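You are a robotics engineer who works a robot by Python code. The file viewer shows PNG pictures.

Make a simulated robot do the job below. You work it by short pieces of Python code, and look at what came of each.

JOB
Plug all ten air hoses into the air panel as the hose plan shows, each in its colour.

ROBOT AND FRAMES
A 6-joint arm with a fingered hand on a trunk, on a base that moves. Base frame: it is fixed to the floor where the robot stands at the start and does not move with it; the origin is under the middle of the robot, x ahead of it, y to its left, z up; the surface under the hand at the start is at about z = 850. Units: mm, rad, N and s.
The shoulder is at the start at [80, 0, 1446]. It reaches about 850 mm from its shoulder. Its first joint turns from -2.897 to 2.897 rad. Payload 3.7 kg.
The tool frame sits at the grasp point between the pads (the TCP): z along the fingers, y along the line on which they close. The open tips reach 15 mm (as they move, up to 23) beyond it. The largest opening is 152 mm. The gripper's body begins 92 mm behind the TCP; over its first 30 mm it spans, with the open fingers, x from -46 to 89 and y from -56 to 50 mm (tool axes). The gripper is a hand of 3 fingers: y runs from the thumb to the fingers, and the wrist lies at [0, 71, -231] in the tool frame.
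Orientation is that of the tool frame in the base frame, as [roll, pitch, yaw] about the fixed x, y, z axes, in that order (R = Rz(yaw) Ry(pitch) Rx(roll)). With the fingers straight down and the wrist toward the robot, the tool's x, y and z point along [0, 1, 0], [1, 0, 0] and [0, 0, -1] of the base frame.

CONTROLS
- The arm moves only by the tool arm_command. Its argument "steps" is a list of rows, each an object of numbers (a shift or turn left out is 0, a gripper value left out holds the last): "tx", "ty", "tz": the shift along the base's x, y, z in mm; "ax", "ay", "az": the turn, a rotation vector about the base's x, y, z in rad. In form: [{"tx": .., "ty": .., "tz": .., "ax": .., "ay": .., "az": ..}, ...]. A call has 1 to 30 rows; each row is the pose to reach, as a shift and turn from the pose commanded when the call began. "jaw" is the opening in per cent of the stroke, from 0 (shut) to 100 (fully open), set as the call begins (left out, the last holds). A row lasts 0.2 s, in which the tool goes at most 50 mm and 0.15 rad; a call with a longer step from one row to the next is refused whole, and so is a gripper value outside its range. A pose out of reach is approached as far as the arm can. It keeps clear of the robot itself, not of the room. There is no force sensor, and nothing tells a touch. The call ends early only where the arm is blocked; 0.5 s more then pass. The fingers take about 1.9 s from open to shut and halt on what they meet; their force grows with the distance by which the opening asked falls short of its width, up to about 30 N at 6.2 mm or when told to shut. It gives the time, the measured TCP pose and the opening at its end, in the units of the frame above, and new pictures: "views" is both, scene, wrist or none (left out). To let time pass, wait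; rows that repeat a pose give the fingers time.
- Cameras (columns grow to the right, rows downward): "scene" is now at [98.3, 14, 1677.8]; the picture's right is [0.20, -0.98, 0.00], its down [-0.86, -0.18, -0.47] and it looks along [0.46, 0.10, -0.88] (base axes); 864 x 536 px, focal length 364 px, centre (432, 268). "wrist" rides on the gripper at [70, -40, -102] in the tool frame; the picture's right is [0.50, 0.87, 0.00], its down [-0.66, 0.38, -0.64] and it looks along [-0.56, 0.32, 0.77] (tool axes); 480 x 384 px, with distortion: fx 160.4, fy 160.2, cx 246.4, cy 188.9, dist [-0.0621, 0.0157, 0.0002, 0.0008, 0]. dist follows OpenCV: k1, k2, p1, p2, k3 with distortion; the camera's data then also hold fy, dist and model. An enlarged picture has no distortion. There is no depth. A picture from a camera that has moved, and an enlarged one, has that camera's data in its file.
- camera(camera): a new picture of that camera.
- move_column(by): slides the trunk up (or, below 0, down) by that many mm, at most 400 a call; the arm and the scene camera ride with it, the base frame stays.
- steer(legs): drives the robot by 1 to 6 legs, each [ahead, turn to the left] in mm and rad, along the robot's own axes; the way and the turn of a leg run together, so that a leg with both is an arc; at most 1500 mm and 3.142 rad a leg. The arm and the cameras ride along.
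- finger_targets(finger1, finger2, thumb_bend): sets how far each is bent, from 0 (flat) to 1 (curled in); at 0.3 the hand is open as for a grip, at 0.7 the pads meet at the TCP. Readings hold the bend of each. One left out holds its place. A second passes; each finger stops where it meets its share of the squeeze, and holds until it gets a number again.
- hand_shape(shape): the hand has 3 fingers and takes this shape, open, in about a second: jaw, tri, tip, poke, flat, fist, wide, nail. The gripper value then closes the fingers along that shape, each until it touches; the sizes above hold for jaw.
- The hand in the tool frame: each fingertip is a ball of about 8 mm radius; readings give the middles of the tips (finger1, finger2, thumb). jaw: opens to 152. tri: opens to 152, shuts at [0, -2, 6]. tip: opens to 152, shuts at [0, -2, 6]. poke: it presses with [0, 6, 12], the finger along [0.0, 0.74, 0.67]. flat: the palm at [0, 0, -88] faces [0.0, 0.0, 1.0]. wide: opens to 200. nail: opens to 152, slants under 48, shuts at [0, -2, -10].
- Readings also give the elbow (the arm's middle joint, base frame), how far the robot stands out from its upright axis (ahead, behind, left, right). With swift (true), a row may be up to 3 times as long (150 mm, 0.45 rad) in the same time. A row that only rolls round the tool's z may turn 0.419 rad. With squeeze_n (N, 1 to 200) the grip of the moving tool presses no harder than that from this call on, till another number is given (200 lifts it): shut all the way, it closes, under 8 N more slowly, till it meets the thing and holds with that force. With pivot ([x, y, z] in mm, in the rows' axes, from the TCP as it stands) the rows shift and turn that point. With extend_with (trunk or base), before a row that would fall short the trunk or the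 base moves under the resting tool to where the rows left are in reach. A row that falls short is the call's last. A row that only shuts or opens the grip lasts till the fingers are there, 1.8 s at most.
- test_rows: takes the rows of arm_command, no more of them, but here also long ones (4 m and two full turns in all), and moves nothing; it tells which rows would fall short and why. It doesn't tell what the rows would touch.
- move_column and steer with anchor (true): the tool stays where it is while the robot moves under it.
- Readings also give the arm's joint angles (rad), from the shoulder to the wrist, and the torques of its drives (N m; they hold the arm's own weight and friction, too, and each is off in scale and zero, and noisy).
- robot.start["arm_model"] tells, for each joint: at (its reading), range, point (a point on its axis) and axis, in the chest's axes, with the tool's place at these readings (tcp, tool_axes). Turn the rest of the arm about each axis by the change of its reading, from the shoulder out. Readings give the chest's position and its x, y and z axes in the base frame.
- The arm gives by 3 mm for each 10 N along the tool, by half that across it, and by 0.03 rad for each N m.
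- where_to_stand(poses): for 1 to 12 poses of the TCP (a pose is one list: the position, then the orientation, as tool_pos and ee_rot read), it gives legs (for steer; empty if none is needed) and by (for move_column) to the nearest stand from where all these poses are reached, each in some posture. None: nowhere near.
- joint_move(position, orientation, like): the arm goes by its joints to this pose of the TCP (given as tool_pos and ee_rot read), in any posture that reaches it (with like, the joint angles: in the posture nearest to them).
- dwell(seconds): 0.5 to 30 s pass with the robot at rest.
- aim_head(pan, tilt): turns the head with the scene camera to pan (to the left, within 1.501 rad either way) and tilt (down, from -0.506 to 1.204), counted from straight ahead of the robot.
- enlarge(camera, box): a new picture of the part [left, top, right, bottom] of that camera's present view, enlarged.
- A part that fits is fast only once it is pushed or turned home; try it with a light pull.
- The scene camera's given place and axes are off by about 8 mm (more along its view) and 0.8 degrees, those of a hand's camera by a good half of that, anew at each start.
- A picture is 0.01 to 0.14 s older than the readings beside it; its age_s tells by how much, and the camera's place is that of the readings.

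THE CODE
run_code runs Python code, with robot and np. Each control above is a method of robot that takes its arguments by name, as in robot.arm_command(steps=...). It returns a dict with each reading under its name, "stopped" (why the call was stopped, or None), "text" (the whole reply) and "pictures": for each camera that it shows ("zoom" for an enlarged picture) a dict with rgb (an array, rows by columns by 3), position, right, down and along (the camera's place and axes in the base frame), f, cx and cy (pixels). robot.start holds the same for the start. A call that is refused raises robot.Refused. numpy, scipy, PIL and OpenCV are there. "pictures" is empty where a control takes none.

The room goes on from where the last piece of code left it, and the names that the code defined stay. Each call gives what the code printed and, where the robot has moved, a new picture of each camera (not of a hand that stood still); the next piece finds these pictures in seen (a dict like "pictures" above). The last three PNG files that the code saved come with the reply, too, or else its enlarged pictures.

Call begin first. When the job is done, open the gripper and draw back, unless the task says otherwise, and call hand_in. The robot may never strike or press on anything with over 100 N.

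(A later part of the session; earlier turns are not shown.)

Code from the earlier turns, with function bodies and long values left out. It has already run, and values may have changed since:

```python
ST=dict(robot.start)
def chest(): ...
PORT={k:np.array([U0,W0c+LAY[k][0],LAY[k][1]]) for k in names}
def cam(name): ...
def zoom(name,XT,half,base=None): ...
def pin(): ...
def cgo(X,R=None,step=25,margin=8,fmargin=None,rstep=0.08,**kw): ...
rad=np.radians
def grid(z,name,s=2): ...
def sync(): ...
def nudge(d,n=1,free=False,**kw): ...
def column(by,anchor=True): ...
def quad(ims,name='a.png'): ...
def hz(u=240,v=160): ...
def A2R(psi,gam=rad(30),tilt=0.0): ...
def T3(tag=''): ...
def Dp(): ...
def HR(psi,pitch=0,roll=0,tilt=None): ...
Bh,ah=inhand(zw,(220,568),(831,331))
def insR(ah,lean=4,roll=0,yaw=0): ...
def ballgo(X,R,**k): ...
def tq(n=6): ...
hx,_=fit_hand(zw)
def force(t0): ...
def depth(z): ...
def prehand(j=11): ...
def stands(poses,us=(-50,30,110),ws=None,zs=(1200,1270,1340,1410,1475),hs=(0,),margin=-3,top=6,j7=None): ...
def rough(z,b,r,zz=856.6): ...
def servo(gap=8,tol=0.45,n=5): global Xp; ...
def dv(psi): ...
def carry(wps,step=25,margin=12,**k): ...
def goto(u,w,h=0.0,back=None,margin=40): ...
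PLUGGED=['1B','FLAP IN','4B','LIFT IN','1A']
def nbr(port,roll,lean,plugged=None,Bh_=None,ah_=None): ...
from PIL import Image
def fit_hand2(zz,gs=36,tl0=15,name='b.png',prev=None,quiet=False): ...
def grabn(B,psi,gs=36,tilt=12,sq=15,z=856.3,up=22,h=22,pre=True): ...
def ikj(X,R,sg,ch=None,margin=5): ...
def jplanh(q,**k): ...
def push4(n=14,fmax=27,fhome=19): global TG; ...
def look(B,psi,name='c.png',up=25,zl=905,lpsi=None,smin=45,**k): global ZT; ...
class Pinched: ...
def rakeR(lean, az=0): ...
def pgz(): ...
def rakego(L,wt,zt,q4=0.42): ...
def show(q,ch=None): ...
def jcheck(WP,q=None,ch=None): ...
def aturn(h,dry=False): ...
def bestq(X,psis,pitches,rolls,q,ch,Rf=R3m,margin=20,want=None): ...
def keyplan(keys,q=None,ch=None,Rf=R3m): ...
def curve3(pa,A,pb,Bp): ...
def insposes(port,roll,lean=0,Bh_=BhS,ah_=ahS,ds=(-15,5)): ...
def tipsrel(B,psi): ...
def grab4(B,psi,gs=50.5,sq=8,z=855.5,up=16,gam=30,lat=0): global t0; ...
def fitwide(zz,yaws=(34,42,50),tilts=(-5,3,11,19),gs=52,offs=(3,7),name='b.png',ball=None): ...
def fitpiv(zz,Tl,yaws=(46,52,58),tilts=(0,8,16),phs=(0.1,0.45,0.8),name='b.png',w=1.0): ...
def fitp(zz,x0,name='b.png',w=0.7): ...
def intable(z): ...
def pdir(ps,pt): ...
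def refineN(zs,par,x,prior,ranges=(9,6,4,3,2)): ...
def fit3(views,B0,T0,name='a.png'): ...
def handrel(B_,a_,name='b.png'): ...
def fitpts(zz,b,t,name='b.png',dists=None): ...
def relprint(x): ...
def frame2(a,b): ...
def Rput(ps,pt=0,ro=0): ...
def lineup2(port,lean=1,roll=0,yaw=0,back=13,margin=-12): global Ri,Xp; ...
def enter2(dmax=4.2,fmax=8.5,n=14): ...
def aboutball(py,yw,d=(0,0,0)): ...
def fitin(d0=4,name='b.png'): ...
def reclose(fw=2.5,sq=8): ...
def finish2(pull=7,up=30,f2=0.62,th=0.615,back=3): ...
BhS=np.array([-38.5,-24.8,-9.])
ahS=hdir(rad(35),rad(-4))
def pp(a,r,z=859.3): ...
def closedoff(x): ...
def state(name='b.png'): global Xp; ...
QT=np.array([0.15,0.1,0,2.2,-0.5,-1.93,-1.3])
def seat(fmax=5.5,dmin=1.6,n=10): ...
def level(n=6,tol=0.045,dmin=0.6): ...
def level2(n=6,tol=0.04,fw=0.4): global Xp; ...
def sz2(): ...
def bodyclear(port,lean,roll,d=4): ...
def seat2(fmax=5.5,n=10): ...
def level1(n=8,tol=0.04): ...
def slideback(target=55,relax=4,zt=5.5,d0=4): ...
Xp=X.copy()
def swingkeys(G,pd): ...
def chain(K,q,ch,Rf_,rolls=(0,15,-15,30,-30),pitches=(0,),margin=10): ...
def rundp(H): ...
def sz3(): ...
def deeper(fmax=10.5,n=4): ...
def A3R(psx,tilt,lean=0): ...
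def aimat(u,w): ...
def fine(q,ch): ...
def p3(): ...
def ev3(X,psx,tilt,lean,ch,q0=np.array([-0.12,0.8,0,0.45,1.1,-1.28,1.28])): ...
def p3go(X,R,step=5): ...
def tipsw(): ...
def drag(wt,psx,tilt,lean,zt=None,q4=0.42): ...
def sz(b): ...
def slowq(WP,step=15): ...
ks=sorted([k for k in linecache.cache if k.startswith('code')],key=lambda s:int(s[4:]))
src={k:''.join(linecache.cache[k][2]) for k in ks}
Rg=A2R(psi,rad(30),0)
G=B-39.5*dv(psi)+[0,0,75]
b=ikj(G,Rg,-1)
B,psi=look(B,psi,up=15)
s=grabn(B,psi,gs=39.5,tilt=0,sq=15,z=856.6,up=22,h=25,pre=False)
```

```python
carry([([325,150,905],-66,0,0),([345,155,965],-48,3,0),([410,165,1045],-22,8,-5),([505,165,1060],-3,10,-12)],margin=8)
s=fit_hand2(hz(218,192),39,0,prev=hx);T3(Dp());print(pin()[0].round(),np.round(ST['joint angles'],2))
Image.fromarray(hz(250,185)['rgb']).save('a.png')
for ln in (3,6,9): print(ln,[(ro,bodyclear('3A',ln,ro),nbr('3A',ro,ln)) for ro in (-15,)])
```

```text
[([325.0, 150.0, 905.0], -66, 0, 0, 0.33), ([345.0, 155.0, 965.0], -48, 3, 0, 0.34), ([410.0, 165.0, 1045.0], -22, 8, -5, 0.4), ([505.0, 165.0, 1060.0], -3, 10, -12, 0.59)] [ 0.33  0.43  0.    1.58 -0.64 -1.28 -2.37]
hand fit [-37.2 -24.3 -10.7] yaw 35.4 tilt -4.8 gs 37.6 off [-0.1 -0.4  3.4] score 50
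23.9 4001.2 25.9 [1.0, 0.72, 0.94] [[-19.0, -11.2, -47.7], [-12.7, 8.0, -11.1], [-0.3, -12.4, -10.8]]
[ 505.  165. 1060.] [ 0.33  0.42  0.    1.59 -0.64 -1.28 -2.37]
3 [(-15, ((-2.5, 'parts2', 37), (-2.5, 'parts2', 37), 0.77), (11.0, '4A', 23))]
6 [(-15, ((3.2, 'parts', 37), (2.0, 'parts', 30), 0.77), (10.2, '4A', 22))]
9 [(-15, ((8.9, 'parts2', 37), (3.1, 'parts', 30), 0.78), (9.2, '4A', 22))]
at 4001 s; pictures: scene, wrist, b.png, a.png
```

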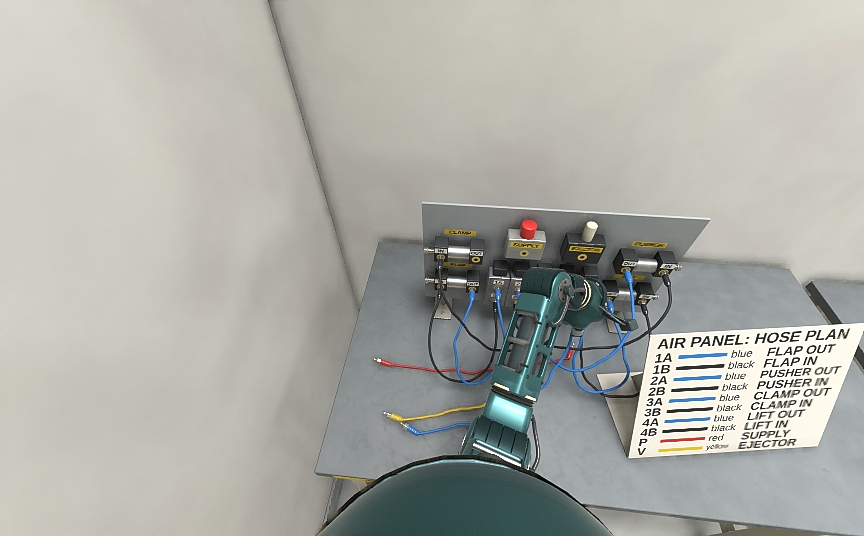

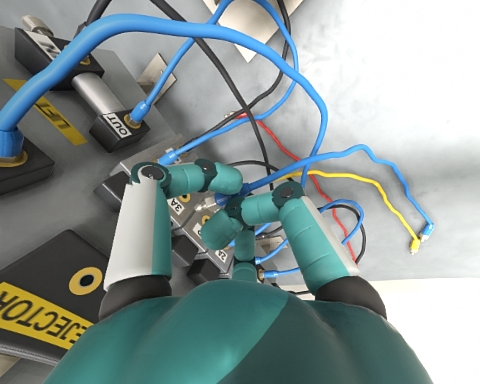

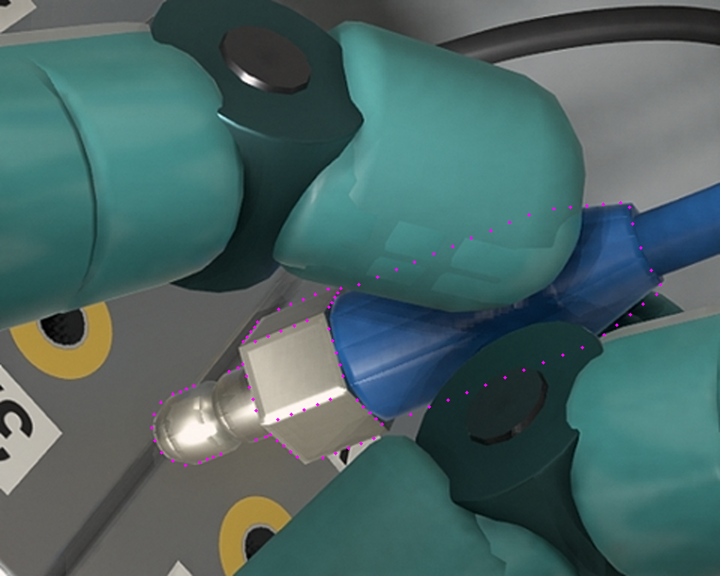

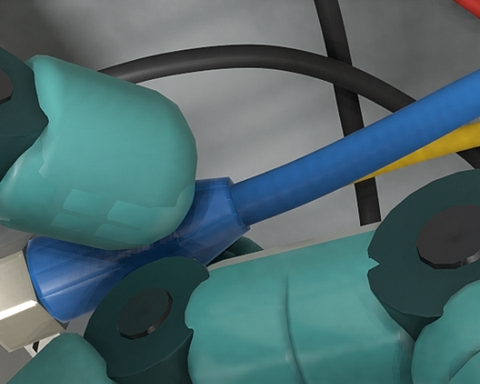

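```python
Ri=insR(ah,6,-15,0);ballgo(PORT['3A']+[-24,0,14],Ri,step=10,margin=-12,fmargin=-25)
lineup2('3A',6,-15,0,13);tq0=tq(2);print(servo(),Xp.round(1),PORT['3A'].round(1));quad([hz(205,200)['rgb'],cam('wrist')['rgb']])
```

```text
ring [ 619.7  164.3 1006. ] 63
hand fit [-37.1 -24.4 -10.4] yaw 35.5 tilt -4.0 gs 37.7 off [-0.  -0.3  3.2] score 41
dir [0.98 0.04 0.17]
servo err [ 0.7 -0.8  1.5]
servo err [-0.5  0.   0.3]
True [ 619.4  163.7 1007.5] [ 618.9  163.8 1006.7]
at 4007 s; pictures: scene, wrist, b.png, a.png
```

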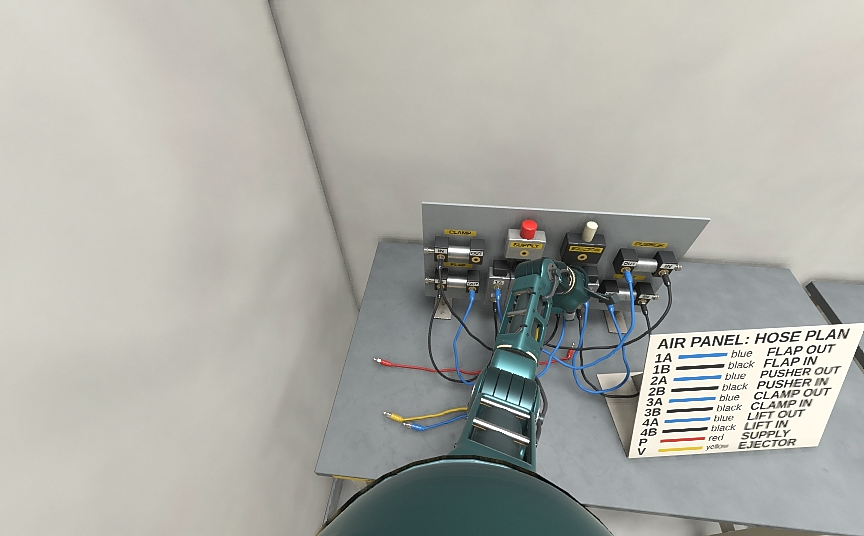

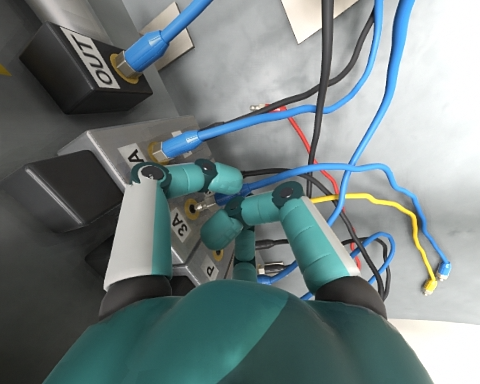

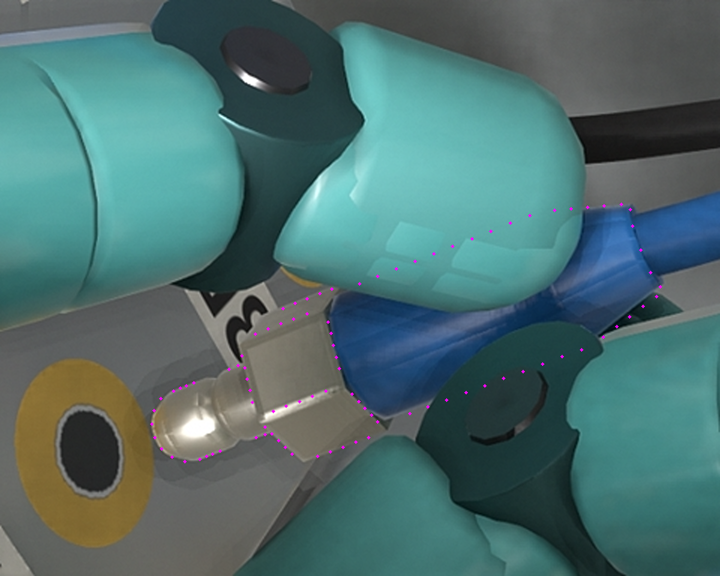

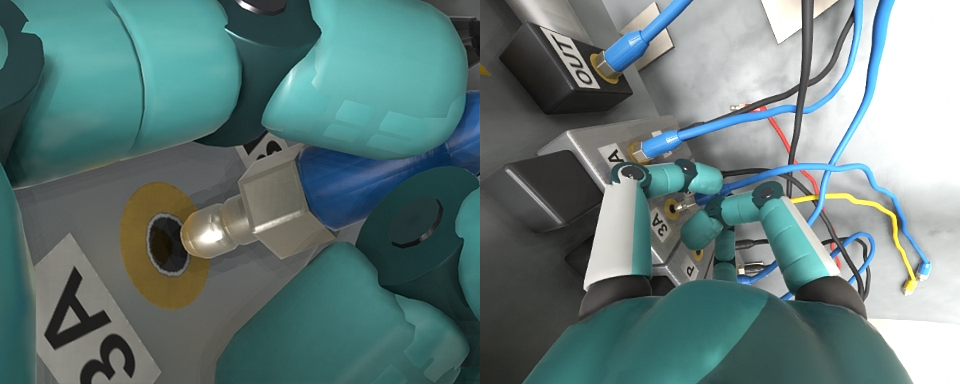

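```python
r=seat2();x,X,xi=level1()
```

```text
depth ([-3.3, -1.2, -0.0], 55) cmd [-3.  -0.1 -0.3] dir [0.98 0.05 0.17] s 45 F [ 1. -1. -0.] D 23.9
depth ([-2.7, -0.9, 0.9], 57) cmd [-2.  -0.5  0.7] dir [0.98 0.04 0.18] s 46 F [-0.  0.  1.] D 24.3
depth ([-2.5, -0.8, 0.7], 56) cmd [-0.4 -0.6  0.8] dir [0.98 0.03 0.19] s 48 F [ 3. -1. -1.] D 24.3
depth ([-2.6, -1.0, 1.0], 54) cmd [ 0.6 -0.3  1.2] dir [0.98 0.04 0.19] s 48 F [ 5. -1.  1.] D 24.3
depth ([-2.3, -0.9, 0.8], 55) cmd [ 1.8 -0.1  1.8] dir [0.98 0.05 0.2 ] s 44 F [ 7. -0.  1.] D 24.3
in [-1.16  0.05  0.25  0.97] score 35 gs 37.4 lat 0.4 z 4.4 off(world) [ 1.1 -0.6 -4.3] ring [4.1 0.7 1. ] D 24.3
in [-1.05  0.03  0.2   0.97] score 37 gs 37.4 lat 0.3 z 4.3 off(world) [ 0.8 -0.7 -4.2] ring [4.3 1.1 1.1] D 24.3
[4. 1. 3.]
in [-0.03 -0.01  0.21  1.82] score 47 gs 38.4 lat 1.1 z 6.0 off(world) [ 1.3 -0.3 -6. ] ring [4.4 0.9 1.7] D 23.6
[5. 1. 3.]
in [ 0.92 -0.01  0.14  1.86] score 41 gs 38.2 lat 1.9 z 7.0 off(world) [ 1.  -0.2 -7.1] ring [3.9 0.8 0.4] D 23.9
[4. 0. 3.]
in [ 1.41 -0.    0.11  1.87] score 42 gs 38.6 lat 2.2 z 7.3 off(world) [ 0.8 -0.  -7.5] ring [4.3 1.  0.3] D 23.9
[ 6. -0.  2.]
in [ 2.17 -0.03  0.07  1.85] score 39 gs 38.8 lat 2.8 z 7.7 off(world) [ 0.6  0.4 -8.1] ring [3.7 0.3 0.1] D 23.9
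[ 8. -3.  1.]
in [ 3.27 -0.01 -0.    1.86] score 35 gs 38.6 lat 1.6 z 6.0 off(world) [-0.  -0.3 -6.2] ring [ 2.  -0.3  0.9] D 23.9
[ 4. -2.  1.]
at 4014 s; pictures: scene, wrist, b.png
```

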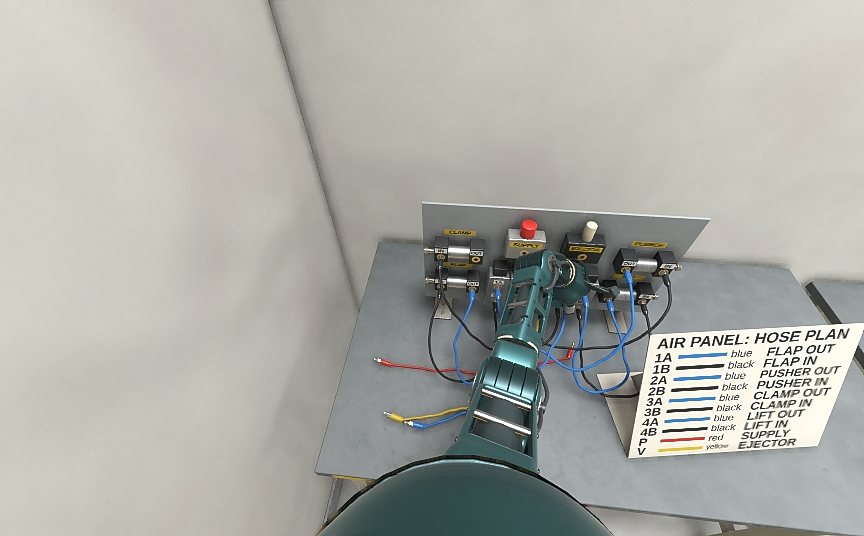

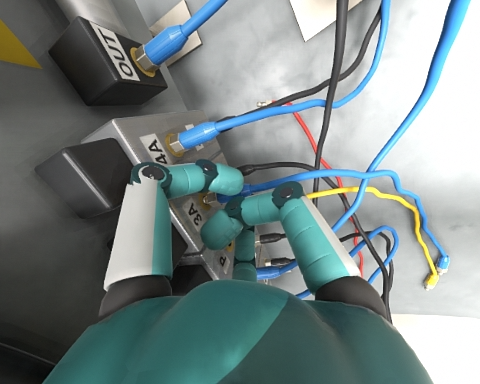

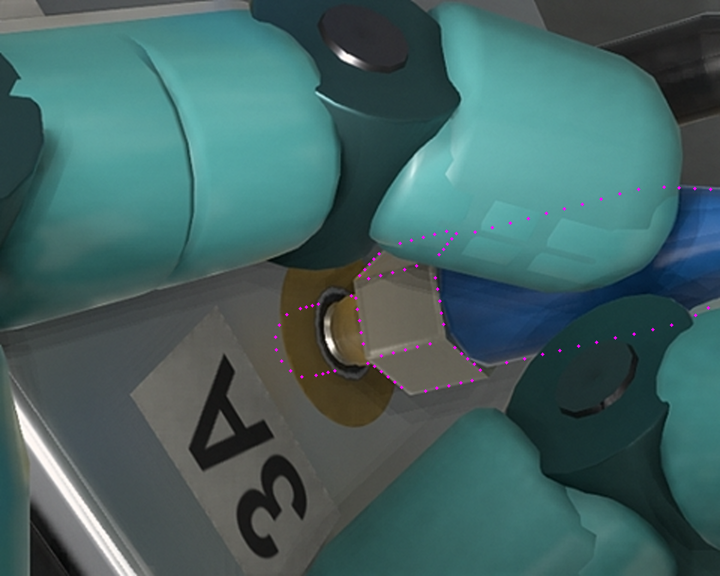

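```python
xi=deeper();print(xi)
```

```text
in [ 3.96 -0.    0.02  2.91] score 38 gs 38.2 lat 1.6 z 6.2 off(world) [ 0.1 -0.3 -6.4] ring [2.9 0.2 1.6] D 23.9
[ 6. -2.  2.]
in [4.29 0.   0.   3.96] score 37 gs 37.8 lat 1.6 z 5.8 off(world) [ 0.  -0.2 -6. ] ring [3.8 0.4 1.3] D 23.9
[7. 0. 3.]
in [4.74 0.   0.02 3.96] score 36 gs 37.8 lat 1.9 z 6.4 off(world) [ 0.1 -0.1 -6.6] ring [5.3 0.5 1.3] D 23.9
[8. 0. 3.]
in [ 5.15 -0.02  0.01  3.96] score 30 gs 37.5 lat 3.1 z 7.3 off(world) [ 0.1  0.8 -7.8] ring [ 6.4  0.6 -0.1] D 23.9
[10. -0.  2.]
[ 5.155 -0.019  0.014  3.958]
at 4016 s; pictures: scene, wrist, c.png
```

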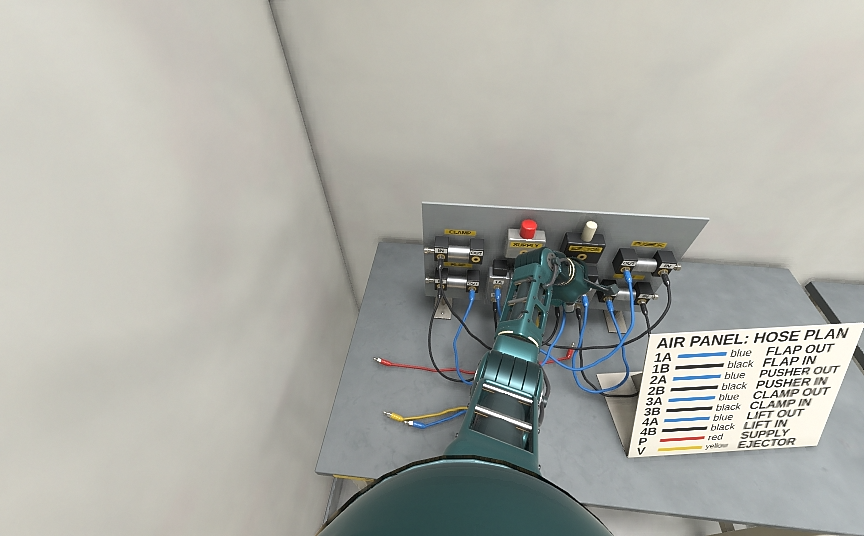

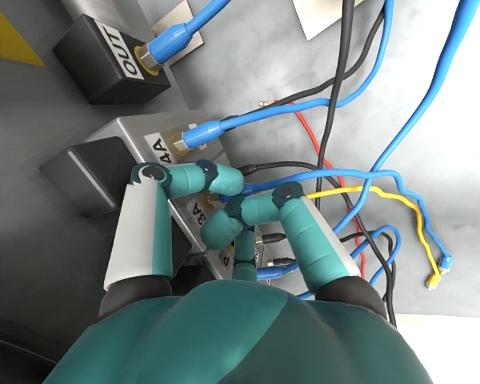

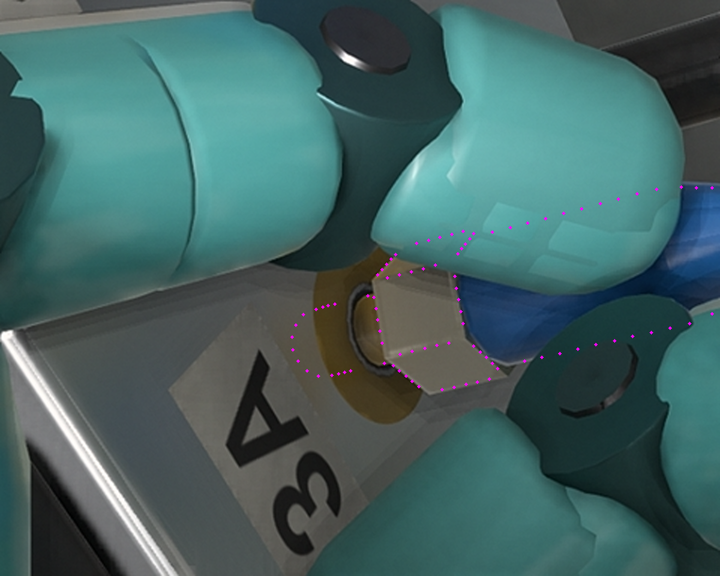

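```python
ok=slideback(relax=6,d0=xi[0],zt=5);print(ok)
```

```text
in [ 4.95  0.   -0.04  5.  ] score 34 gs 36.5 lat 1.5 z 5.1 off(world) [-0.2 -0.3 -5.3] ring [-0.5  0.2  0.1] D 23.9
in [ 5.   -0.   -0.03  5.01] score 37 gs 37.2 lat 1.2 z 5.4 off(world) [-0.2 -0.5 -5.5] ring [-2.5 -0.2 -0.5] D 23.5
in [ 4.78 -0.01 -0.02  5.  ] score 39 gs 38.4 lat 1.2 z 5.5 off(world) [-0.1 -0.5 -5.6] ring [-3.8 -0.5 -0.5] D 23.5
in [ 4.83 -0.02 -0.02  6.05] score 38 gs 40.7 lat 1.1 z 5.0 off(world) [-0.1 -0.5 -5.1] ring [-4.5 -0.9 -0.4] D 23.5
in [ 4.72  0.   -0.04  7.09] score 37 gs 48.0 lat 1.6 z 5.1 off(world) [-0.2  0.1 -5.4] ring [-0.6 -0.  -0.7] D 21.0
in [ 4.92 -0.   -0.03  7.08] score 35 gs 51.2 lat 1.4 z 7.0 off(world) [-0.2 -0.9 -7.1] ring [-1.  -0.4 -1.4] D 20.7
in [4.72 0.01 0.01 7.09] score 43 gs 53.7 lat 0.1 z 7.6 off(world) [ 0.1 -1.8 -7.4] ring [-0.7 -0.4 -0.1] D 20.7
in [ 4.31  0.02 -0.01  7.09] score 44 gs 54.1 lat -0.8 z 6.5 off(world) [-0.  -2.4 -6.1] ring [-1.6 -0.6 -0.5] D 20.7
[-0. -2. -1.] [[-19.0, -11.2, -47.7], [-12.3, 6.7, -13.1], [0.0, -9.9, -13.0]]
True
at 4022 s; pictures: scene, wrist, a.png, b.png
```

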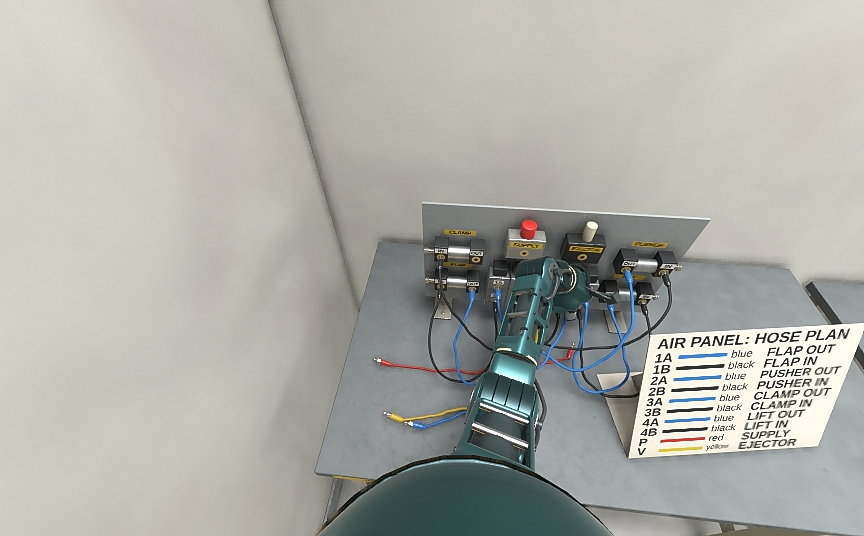

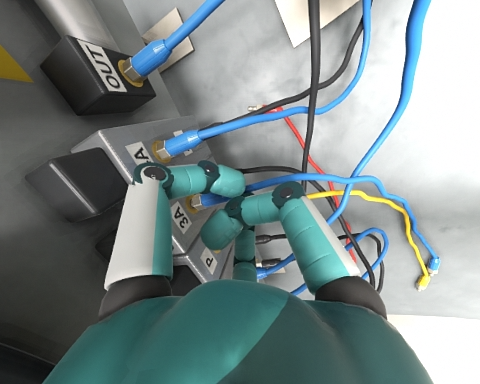

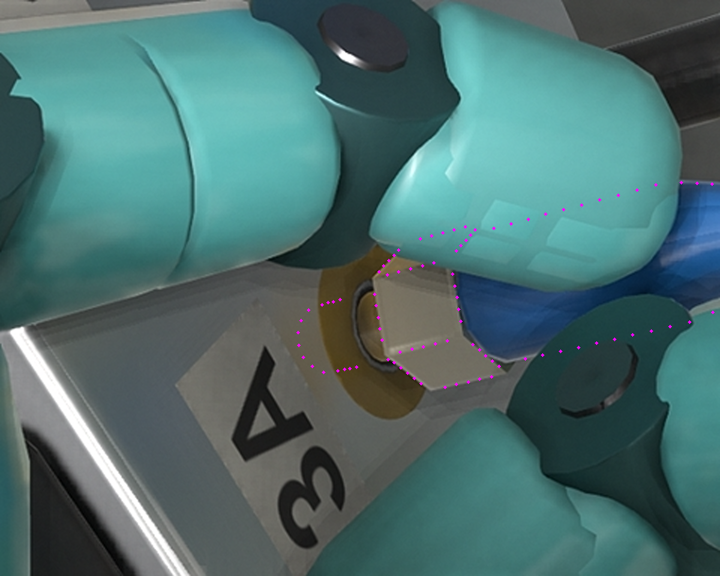

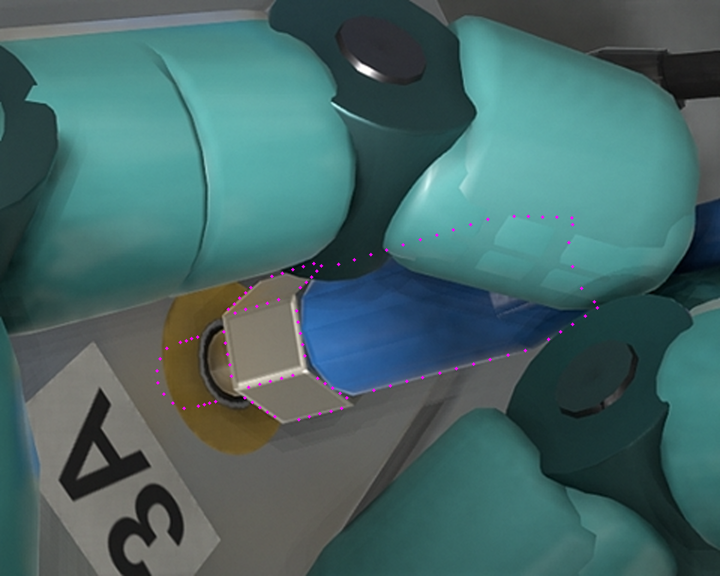

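```python
x,X,xi,gs,off=fitin(4.3,'b.png');closedoff(x)
nudge([0,-1.0,-1.0]);reclose(fw=2,sq=10)
x,X,xi=level2(n=7,tol=0.045);closedoff(x)
```

```text
in [ 4.36  0.02 -0.01  7.09] score 44 gs 54.9 lat -0.2 z 7.0 off(world) [-0.  -1.9 -6.8] ring [-0.8 -0.3 -1.1] D 20.7
closed gs 52.6 off [-0.5  1.5  4. ] world [-0.   0.4 -4.3]
18.5 4024.3 0.0 [0.84, 0.73, 0.63] [[-8.1, -5.1, -19.2], [-10.7, 6.3, -8.0], [0.6, -8.2, -6.2]]
17.0 4026.8 31.0 [1.0, 0.73, 0.64] [[-19.7, -10.9, -46.9], [-10.7, 5.1, -6.4], [0.1, -8.0, -5.0]]
in [3.41 0.06 0.1  6.97] score 44 gs 53.1 lat -0.1 z 5.7 off(world) [ 0.6 -1.1 -5.5] ring [ 0.6 -0.4 -2.2] D 17.0
in [3.34 0.06 0.1  6.98] score 44 gs 53.0 lat 0.1 z 5.7 off(world) [ 0.6 -0.9 -5.7] ring [ 1.   0.6 -0.8] D 17.0
[ 2. -1. -0.]
in [3.47 0.06 0.1  6.96] score 40 gs 52.7 lat -0.1 z 6.9 off(world) [ 0.7 -1.3 -6.7] ring [ 1.1  1.1 -0.1] D 17.0
[ 6. -2. -1.]
in [3.35 0.05 0.08 6.96] score 38 gs 53.0 lat -0.3 z 7.3 off(world) [ 0.7 -1.6 -7.1] ring [1.5 1.6 0.5] D 17.0
[ 3. -0.  0.]
in [3.27 0.02 0.03 7.08] score 33 gs 52.8 lat -1.0 z 6.2 off(world) [ 0.2 -2.1 -5.9] ring [1.5 0.5 0.4] D 17.0
[3. 0. 1.]
closed gs 50.3 off [ 0.2  1.  10.5] world [  0.3  -2.  -10.4]
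at 4029 s; pictures: scene, wrist, b.png
```

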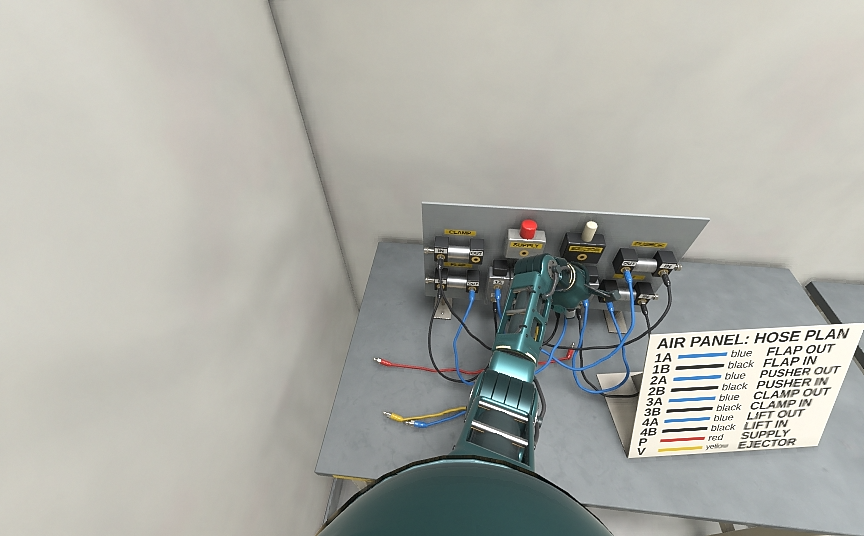

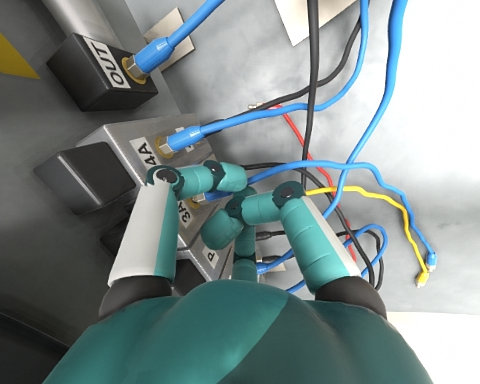

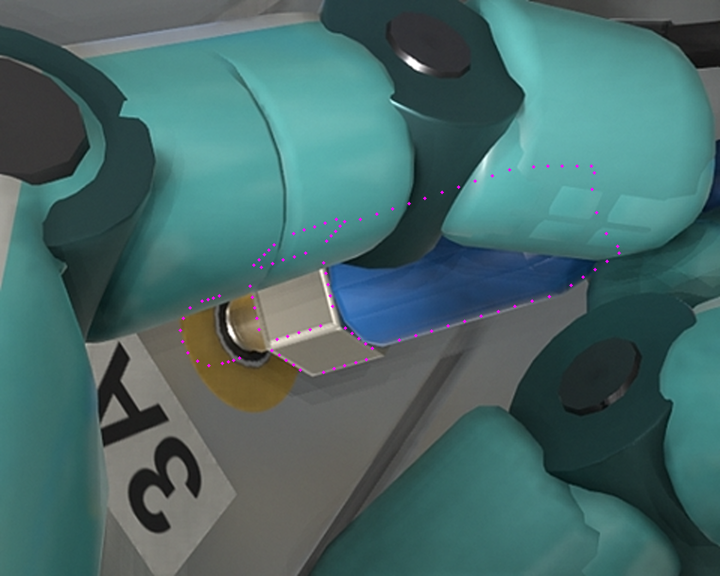

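```python
Xp=X.copy();ok=push4(n=12,fmax=25,fhome=17)
```

```text
5:[3.4, 0.1, 0.8]/30 F5 D17.0
7:[4.1, 0.2, 0.7]/29 F8 D17.0
9:[5.7, 0.3, 0.6]/28 F10 D17.0
11:[5.7, 0.0, 0.4]/26 F12 D17.0
13:[6.7, 1.0, 0.3]/24 F14 D17.0
15:[7.1, 1.6, 0.9]/23 F18 D17.0
17:[9.8, 0.5, 2.6]/22 F17 D17.0
home [1.1 0.9]
at 4033 s; pictures: scene, wrist, a.png
```

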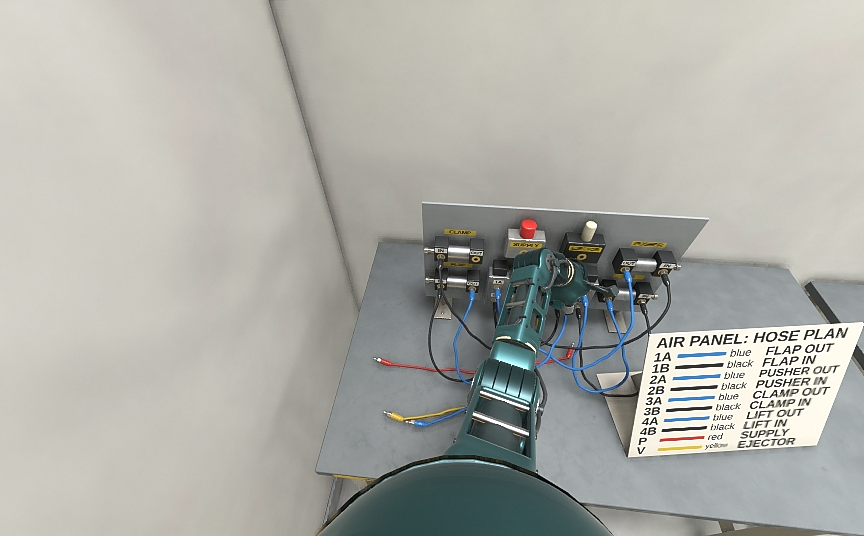

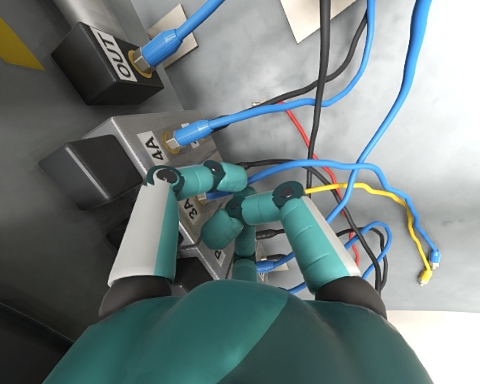

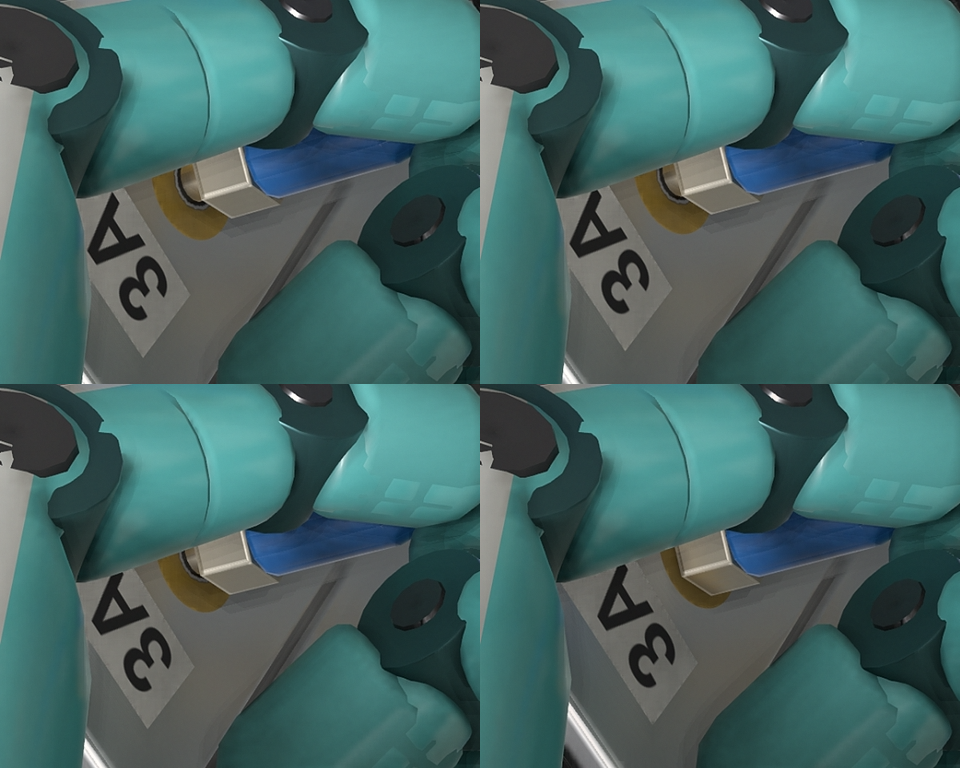

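```python
nudge([1.5,0,0]);print(depth(hz(205,200)),force(tq0).round(0))
finish2(pull=9)
```

```text
(array([10.4,  0.4,  2.2]), 23) [18.  0. -1.]
neutral (array([10.3,  1.1,  1.3]), 29) [ 6. -2. -1.]
pull 10.0 None [-6.  1. -1.] 17.2
30.9 [ 1. -1. -1.]
at 4042 s; pictures: scene, wrist, a.png
```

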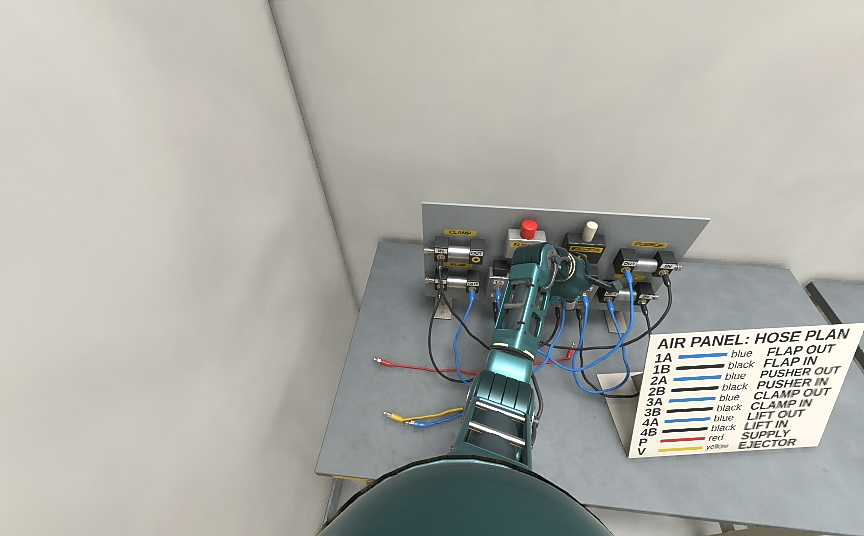

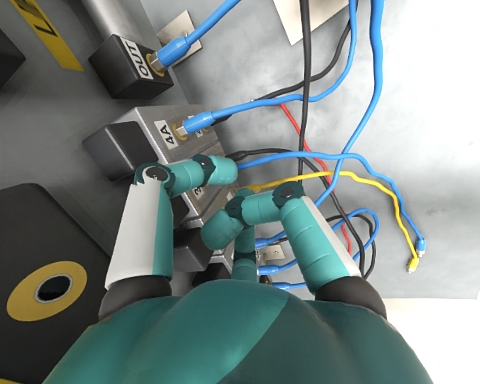

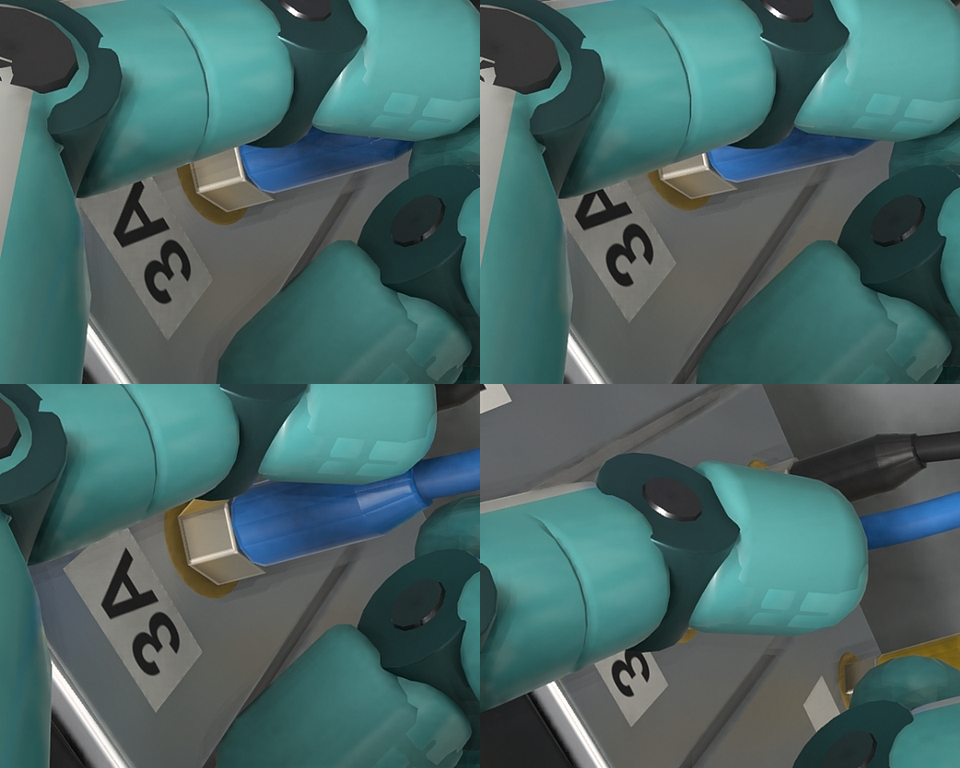

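```python
PLUGGED.append('3A')
cgo(pin()[0]+[-45,0,60],HR(0,14,-6),margin=-12,fmargin=-25)
z=zoom('scene',[335,520,857],70);ZS=z;grid(z,'b.png',1)
i=ks.index('code598')
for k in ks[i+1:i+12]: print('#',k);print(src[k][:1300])
```

```text
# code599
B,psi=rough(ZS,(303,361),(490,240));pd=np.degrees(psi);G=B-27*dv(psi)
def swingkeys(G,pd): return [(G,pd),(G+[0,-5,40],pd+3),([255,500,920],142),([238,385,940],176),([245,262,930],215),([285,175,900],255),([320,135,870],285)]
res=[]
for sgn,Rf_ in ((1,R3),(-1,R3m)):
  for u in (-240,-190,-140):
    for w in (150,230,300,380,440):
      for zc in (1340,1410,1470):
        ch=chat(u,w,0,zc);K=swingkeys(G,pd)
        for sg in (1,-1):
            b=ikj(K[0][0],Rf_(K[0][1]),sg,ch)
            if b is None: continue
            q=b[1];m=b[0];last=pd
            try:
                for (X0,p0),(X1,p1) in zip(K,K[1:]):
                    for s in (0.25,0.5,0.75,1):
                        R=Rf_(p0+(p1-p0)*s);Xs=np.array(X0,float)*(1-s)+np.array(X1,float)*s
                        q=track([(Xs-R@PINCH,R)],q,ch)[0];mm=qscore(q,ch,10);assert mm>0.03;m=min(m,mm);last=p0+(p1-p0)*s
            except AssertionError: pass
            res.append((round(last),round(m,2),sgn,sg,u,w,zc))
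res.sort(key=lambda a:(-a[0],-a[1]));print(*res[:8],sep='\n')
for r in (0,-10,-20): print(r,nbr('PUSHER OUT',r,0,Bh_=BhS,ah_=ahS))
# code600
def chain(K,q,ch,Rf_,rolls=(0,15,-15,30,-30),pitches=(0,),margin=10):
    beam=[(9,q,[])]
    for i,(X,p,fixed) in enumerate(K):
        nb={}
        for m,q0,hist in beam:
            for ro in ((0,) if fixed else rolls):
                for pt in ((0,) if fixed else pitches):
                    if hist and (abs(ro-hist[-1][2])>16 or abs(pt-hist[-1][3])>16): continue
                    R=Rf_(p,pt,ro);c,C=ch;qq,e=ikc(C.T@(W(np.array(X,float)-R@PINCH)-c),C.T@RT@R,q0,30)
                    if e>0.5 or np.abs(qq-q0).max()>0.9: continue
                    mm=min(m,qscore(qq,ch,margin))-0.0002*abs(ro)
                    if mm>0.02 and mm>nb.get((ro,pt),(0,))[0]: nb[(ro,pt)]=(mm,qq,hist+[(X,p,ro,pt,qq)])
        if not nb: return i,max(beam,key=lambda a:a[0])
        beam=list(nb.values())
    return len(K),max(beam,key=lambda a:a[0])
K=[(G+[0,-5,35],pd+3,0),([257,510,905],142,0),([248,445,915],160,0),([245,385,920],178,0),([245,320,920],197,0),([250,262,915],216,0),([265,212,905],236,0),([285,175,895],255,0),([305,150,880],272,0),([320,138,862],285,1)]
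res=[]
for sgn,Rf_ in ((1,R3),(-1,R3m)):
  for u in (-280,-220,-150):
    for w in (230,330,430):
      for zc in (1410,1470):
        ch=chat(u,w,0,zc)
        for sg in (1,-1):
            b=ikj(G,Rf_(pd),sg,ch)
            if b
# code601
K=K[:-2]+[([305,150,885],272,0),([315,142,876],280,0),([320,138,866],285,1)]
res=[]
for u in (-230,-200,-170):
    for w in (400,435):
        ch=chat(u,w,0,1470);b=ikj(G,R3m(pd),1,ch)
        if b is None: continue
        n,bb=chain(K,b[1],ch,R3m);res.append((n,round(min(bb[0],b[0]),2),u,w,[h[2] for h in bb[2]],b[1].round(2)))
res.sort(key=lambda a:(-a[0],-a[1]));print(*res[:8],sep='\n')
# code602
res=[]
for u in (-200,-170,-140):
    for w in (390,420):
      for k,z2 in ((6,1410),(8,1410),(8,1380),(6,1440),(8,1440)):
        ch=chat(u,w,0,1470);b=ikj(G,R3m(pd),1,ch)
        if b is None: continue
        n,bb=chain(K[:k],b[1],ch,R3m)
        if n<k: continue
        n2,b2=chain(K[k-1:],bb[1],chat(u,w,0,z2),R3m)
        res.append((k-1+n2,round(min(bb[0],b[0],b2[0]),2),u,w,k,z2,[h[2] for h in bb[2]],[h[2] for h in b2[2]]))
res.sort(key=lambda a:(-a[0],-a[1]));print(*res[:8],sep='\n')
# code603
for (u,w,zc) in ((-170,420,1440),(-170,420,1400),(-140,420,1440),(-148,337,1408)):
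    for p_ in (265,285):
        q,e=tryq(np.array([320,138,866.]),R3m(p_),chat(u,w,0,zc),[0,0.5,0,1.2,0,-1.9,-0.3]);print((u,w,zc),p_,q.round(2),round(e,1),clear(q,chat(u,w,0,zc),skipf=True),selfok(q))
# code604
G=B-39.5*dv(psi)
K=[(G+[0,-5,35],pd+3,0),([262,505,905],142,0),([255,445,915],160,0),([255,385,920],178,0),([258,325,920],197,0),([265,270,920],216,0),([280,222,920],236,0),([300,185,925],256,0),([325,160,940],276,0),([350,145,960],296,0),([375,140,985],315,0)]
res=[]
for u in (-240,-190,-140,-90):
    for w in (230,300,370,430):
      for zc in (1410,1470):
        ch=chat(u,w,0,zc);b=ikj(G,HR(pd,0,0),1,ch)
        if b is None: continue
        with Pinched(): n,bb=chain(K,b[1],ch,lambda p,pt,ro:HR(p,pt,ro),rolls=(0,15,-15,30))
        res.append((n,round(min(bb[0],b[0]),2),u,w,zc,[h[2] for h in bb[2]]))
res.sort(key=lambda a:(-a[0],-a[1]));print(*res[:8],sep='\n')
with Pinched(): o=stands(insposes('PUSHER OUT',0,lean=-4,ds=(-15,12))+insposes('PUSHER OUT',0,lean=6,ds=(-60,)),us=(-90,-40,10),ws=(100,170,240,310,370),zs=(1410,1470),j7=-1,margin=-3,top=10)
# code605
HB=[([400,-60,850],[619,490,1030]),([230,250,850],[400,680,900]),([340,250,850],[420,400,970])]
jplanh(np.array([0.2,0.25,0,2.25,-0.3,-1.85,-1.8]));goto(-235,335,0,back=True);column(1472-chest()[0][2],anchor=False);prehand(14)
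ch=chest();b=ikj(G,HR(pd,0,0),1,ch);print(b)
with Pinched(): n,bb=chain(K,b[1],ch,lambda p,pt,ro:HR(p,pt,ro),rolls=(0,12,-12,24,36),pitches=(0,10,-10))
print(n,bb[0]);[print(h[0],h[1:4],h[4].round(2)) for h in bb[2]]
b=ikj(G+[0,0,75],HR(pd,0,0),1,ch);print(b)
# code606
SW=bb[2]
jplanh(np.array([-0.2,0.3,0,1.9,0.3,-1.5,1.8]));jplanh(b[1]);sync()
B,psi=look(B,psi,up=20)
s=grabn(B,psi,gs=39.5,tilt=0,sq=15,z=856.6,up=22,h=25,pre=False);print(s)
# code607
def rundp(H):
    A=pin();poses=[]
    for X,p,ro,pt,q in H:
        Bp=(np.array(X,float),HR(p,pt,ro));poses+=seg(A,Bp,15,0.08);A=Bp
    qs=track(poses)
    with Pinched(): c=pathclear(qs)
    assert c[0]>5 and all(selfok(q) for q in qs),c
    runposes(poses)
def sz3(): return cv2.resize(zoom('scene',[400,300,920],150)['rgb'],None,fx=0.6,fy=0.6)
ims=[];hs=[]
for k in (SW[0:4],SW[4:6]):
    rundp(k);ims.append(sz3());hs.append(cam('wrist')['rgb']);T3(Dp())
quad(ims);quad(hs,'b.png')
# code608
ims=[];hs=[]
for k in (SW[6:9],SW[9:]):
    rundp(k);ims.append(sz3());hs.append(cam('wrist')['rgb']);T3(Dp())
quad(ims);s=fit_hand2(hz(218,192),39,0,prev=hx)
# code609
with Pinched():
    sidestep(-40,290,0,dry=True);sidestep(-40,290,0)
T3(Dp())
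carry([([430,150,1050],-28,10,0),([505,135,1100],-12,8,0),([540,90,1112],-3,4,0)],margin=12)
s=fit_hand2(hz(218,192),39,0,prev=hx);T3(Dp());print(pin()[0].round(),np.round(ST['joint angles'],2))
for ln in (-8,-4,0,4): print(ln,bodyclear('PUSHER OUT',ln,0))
at 4044 s; pictures: scene, wrist, b.png
```

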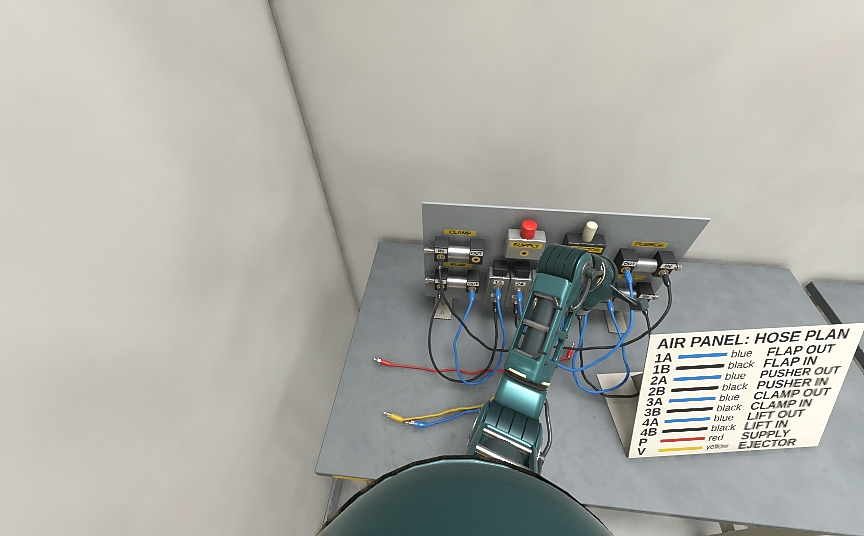

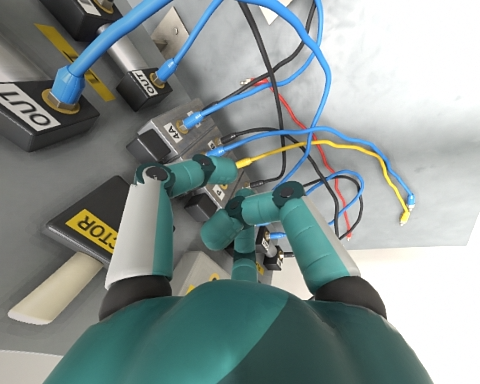

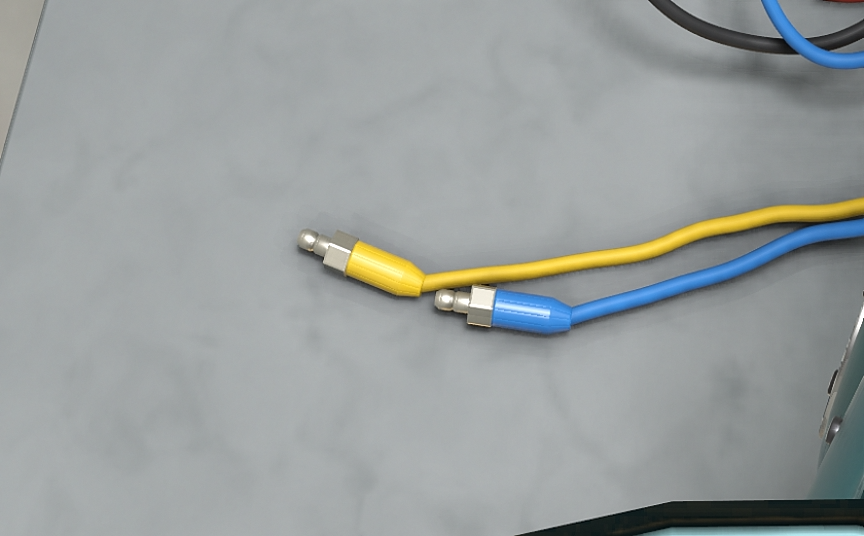

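```python
B,psi=rough(ZS,(445,299),(570,318));pd=np.degrees(psi);G=B-39.5*dv(psi)
hit=[k for k in ks if "'CLAMP IN'" in src[k] and int(k[4:])<680];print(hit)
i=ks.index(hit[-3])
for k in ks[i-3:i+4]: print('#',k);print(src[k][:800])
for r in (-20,-10,0,10,20): print(r,nbr('CLAMP OUT',r,-4,Bh_=BhS,ah_=ahS))
with Pinched():
    o=stands([(G,HR(pd,0,0)),(G+[0,0,60],HR(pd,0,0))]+insposes('CLAMP OUT',0,lean=-4,ds=(-15,12))+insposes('CLAMP OUT',0,lean=6,ds=(-80,)),us=(-130,-90,-50,-10),ws=(200,250,300,347,400),zs=(1410,1470),margin=-6,top=8)
```

```text
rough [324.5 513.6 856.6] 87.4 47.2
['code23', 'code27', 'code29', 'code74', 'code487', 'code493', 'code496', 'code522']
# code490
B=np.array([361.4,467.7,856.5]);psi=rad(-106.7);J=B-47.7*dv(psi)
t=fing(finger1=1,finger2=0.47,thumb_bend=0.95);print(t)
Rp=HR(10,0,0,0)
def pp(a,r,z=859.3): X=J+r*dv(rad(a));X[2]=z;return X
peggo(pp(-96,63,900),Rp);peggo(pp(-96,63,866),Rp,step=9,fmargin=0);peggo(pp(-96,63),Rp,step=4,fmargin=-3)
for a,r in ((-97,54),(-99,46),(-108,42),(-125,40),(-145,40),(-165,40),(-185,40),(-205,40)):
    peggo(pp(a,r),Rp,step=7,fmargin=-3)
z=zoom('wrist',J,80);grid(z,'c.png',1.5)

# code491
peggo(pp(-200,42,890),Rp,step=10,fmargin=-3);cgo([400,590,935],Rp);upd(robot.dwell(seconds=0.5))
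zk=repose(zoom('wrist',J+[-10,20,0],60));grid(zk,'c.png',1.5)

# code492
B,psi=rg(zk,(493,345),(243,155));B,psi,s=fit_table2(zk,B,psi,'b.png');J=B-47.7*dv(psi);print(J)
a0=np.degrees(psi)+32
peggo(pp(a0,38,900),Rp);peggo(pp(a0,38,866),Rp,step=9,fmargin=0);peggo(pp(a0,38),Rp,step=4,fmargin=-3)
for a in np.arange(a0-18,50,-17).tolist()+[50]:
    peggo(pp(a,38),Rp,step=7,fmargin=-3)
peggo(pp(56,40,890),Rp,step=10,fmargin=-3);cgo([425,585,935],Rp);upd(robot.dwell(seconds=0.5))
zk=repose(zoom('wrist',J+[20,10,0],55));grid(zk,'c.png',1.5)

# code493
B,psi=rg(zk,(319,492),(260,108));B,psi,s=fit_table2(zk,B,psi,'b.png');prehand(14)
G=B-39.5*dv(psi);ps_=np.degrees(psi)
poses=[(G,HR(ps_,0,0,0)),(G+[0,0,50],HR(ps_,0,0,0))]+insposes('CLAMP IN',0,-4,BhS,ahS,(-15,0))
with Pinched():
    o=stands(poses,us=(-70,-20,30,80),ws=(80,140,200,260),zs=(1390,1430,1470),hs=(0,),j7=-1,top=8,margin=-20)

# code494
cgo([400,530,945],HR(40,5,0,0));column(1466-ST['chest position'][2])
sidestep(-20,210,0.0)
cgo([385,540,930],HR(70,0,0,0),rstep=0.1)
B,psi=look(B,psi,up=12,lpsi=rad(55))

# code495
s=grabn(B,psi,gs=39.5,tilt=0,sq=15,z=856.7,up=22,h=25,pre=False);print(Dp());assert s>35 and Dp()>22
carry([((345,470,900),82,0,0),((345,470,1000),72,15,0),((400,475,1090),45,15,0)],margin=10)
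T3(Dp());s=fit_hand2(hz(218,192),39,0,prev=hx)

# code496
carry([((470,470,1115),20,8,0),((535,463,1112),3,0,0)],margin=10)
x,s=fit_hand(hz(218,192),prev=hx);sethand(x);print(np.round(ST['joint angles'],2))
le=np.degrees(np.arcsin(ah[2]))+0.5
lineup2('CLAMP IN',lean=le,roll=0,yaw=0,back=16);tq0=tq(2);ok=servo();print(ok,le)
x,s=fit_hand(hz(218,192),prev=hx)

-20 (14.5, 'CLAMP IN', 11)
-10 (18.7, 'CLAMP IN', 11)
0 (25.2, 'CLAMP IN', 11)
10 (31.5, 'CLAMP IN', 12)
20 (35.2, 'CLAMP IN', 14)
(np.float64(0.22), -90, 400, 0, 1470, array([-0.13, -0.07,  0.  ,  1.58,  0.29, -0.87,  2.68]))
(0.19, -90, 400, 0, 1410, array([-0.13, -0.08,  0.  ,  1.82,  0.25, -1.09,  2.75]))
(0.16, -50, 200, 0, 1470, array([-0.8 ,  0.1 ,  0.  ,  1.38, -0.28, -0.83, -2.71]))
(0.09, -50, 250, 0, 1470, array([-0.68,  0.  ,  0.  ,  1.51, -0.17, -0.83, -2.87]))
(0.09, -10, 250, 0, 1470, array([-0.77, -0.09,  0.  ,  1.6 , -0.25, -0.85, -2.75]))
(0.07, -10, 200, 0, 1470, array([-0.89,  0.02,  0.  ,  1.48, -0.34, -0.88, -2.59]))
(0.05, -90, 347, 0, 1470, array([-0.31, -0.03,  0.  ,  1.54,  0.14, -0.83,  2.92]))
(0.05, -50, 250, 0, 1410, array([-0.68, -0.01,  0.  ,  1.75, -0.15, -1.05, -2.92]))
at 4044 s; pictures: none, as the robot has not moved
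```

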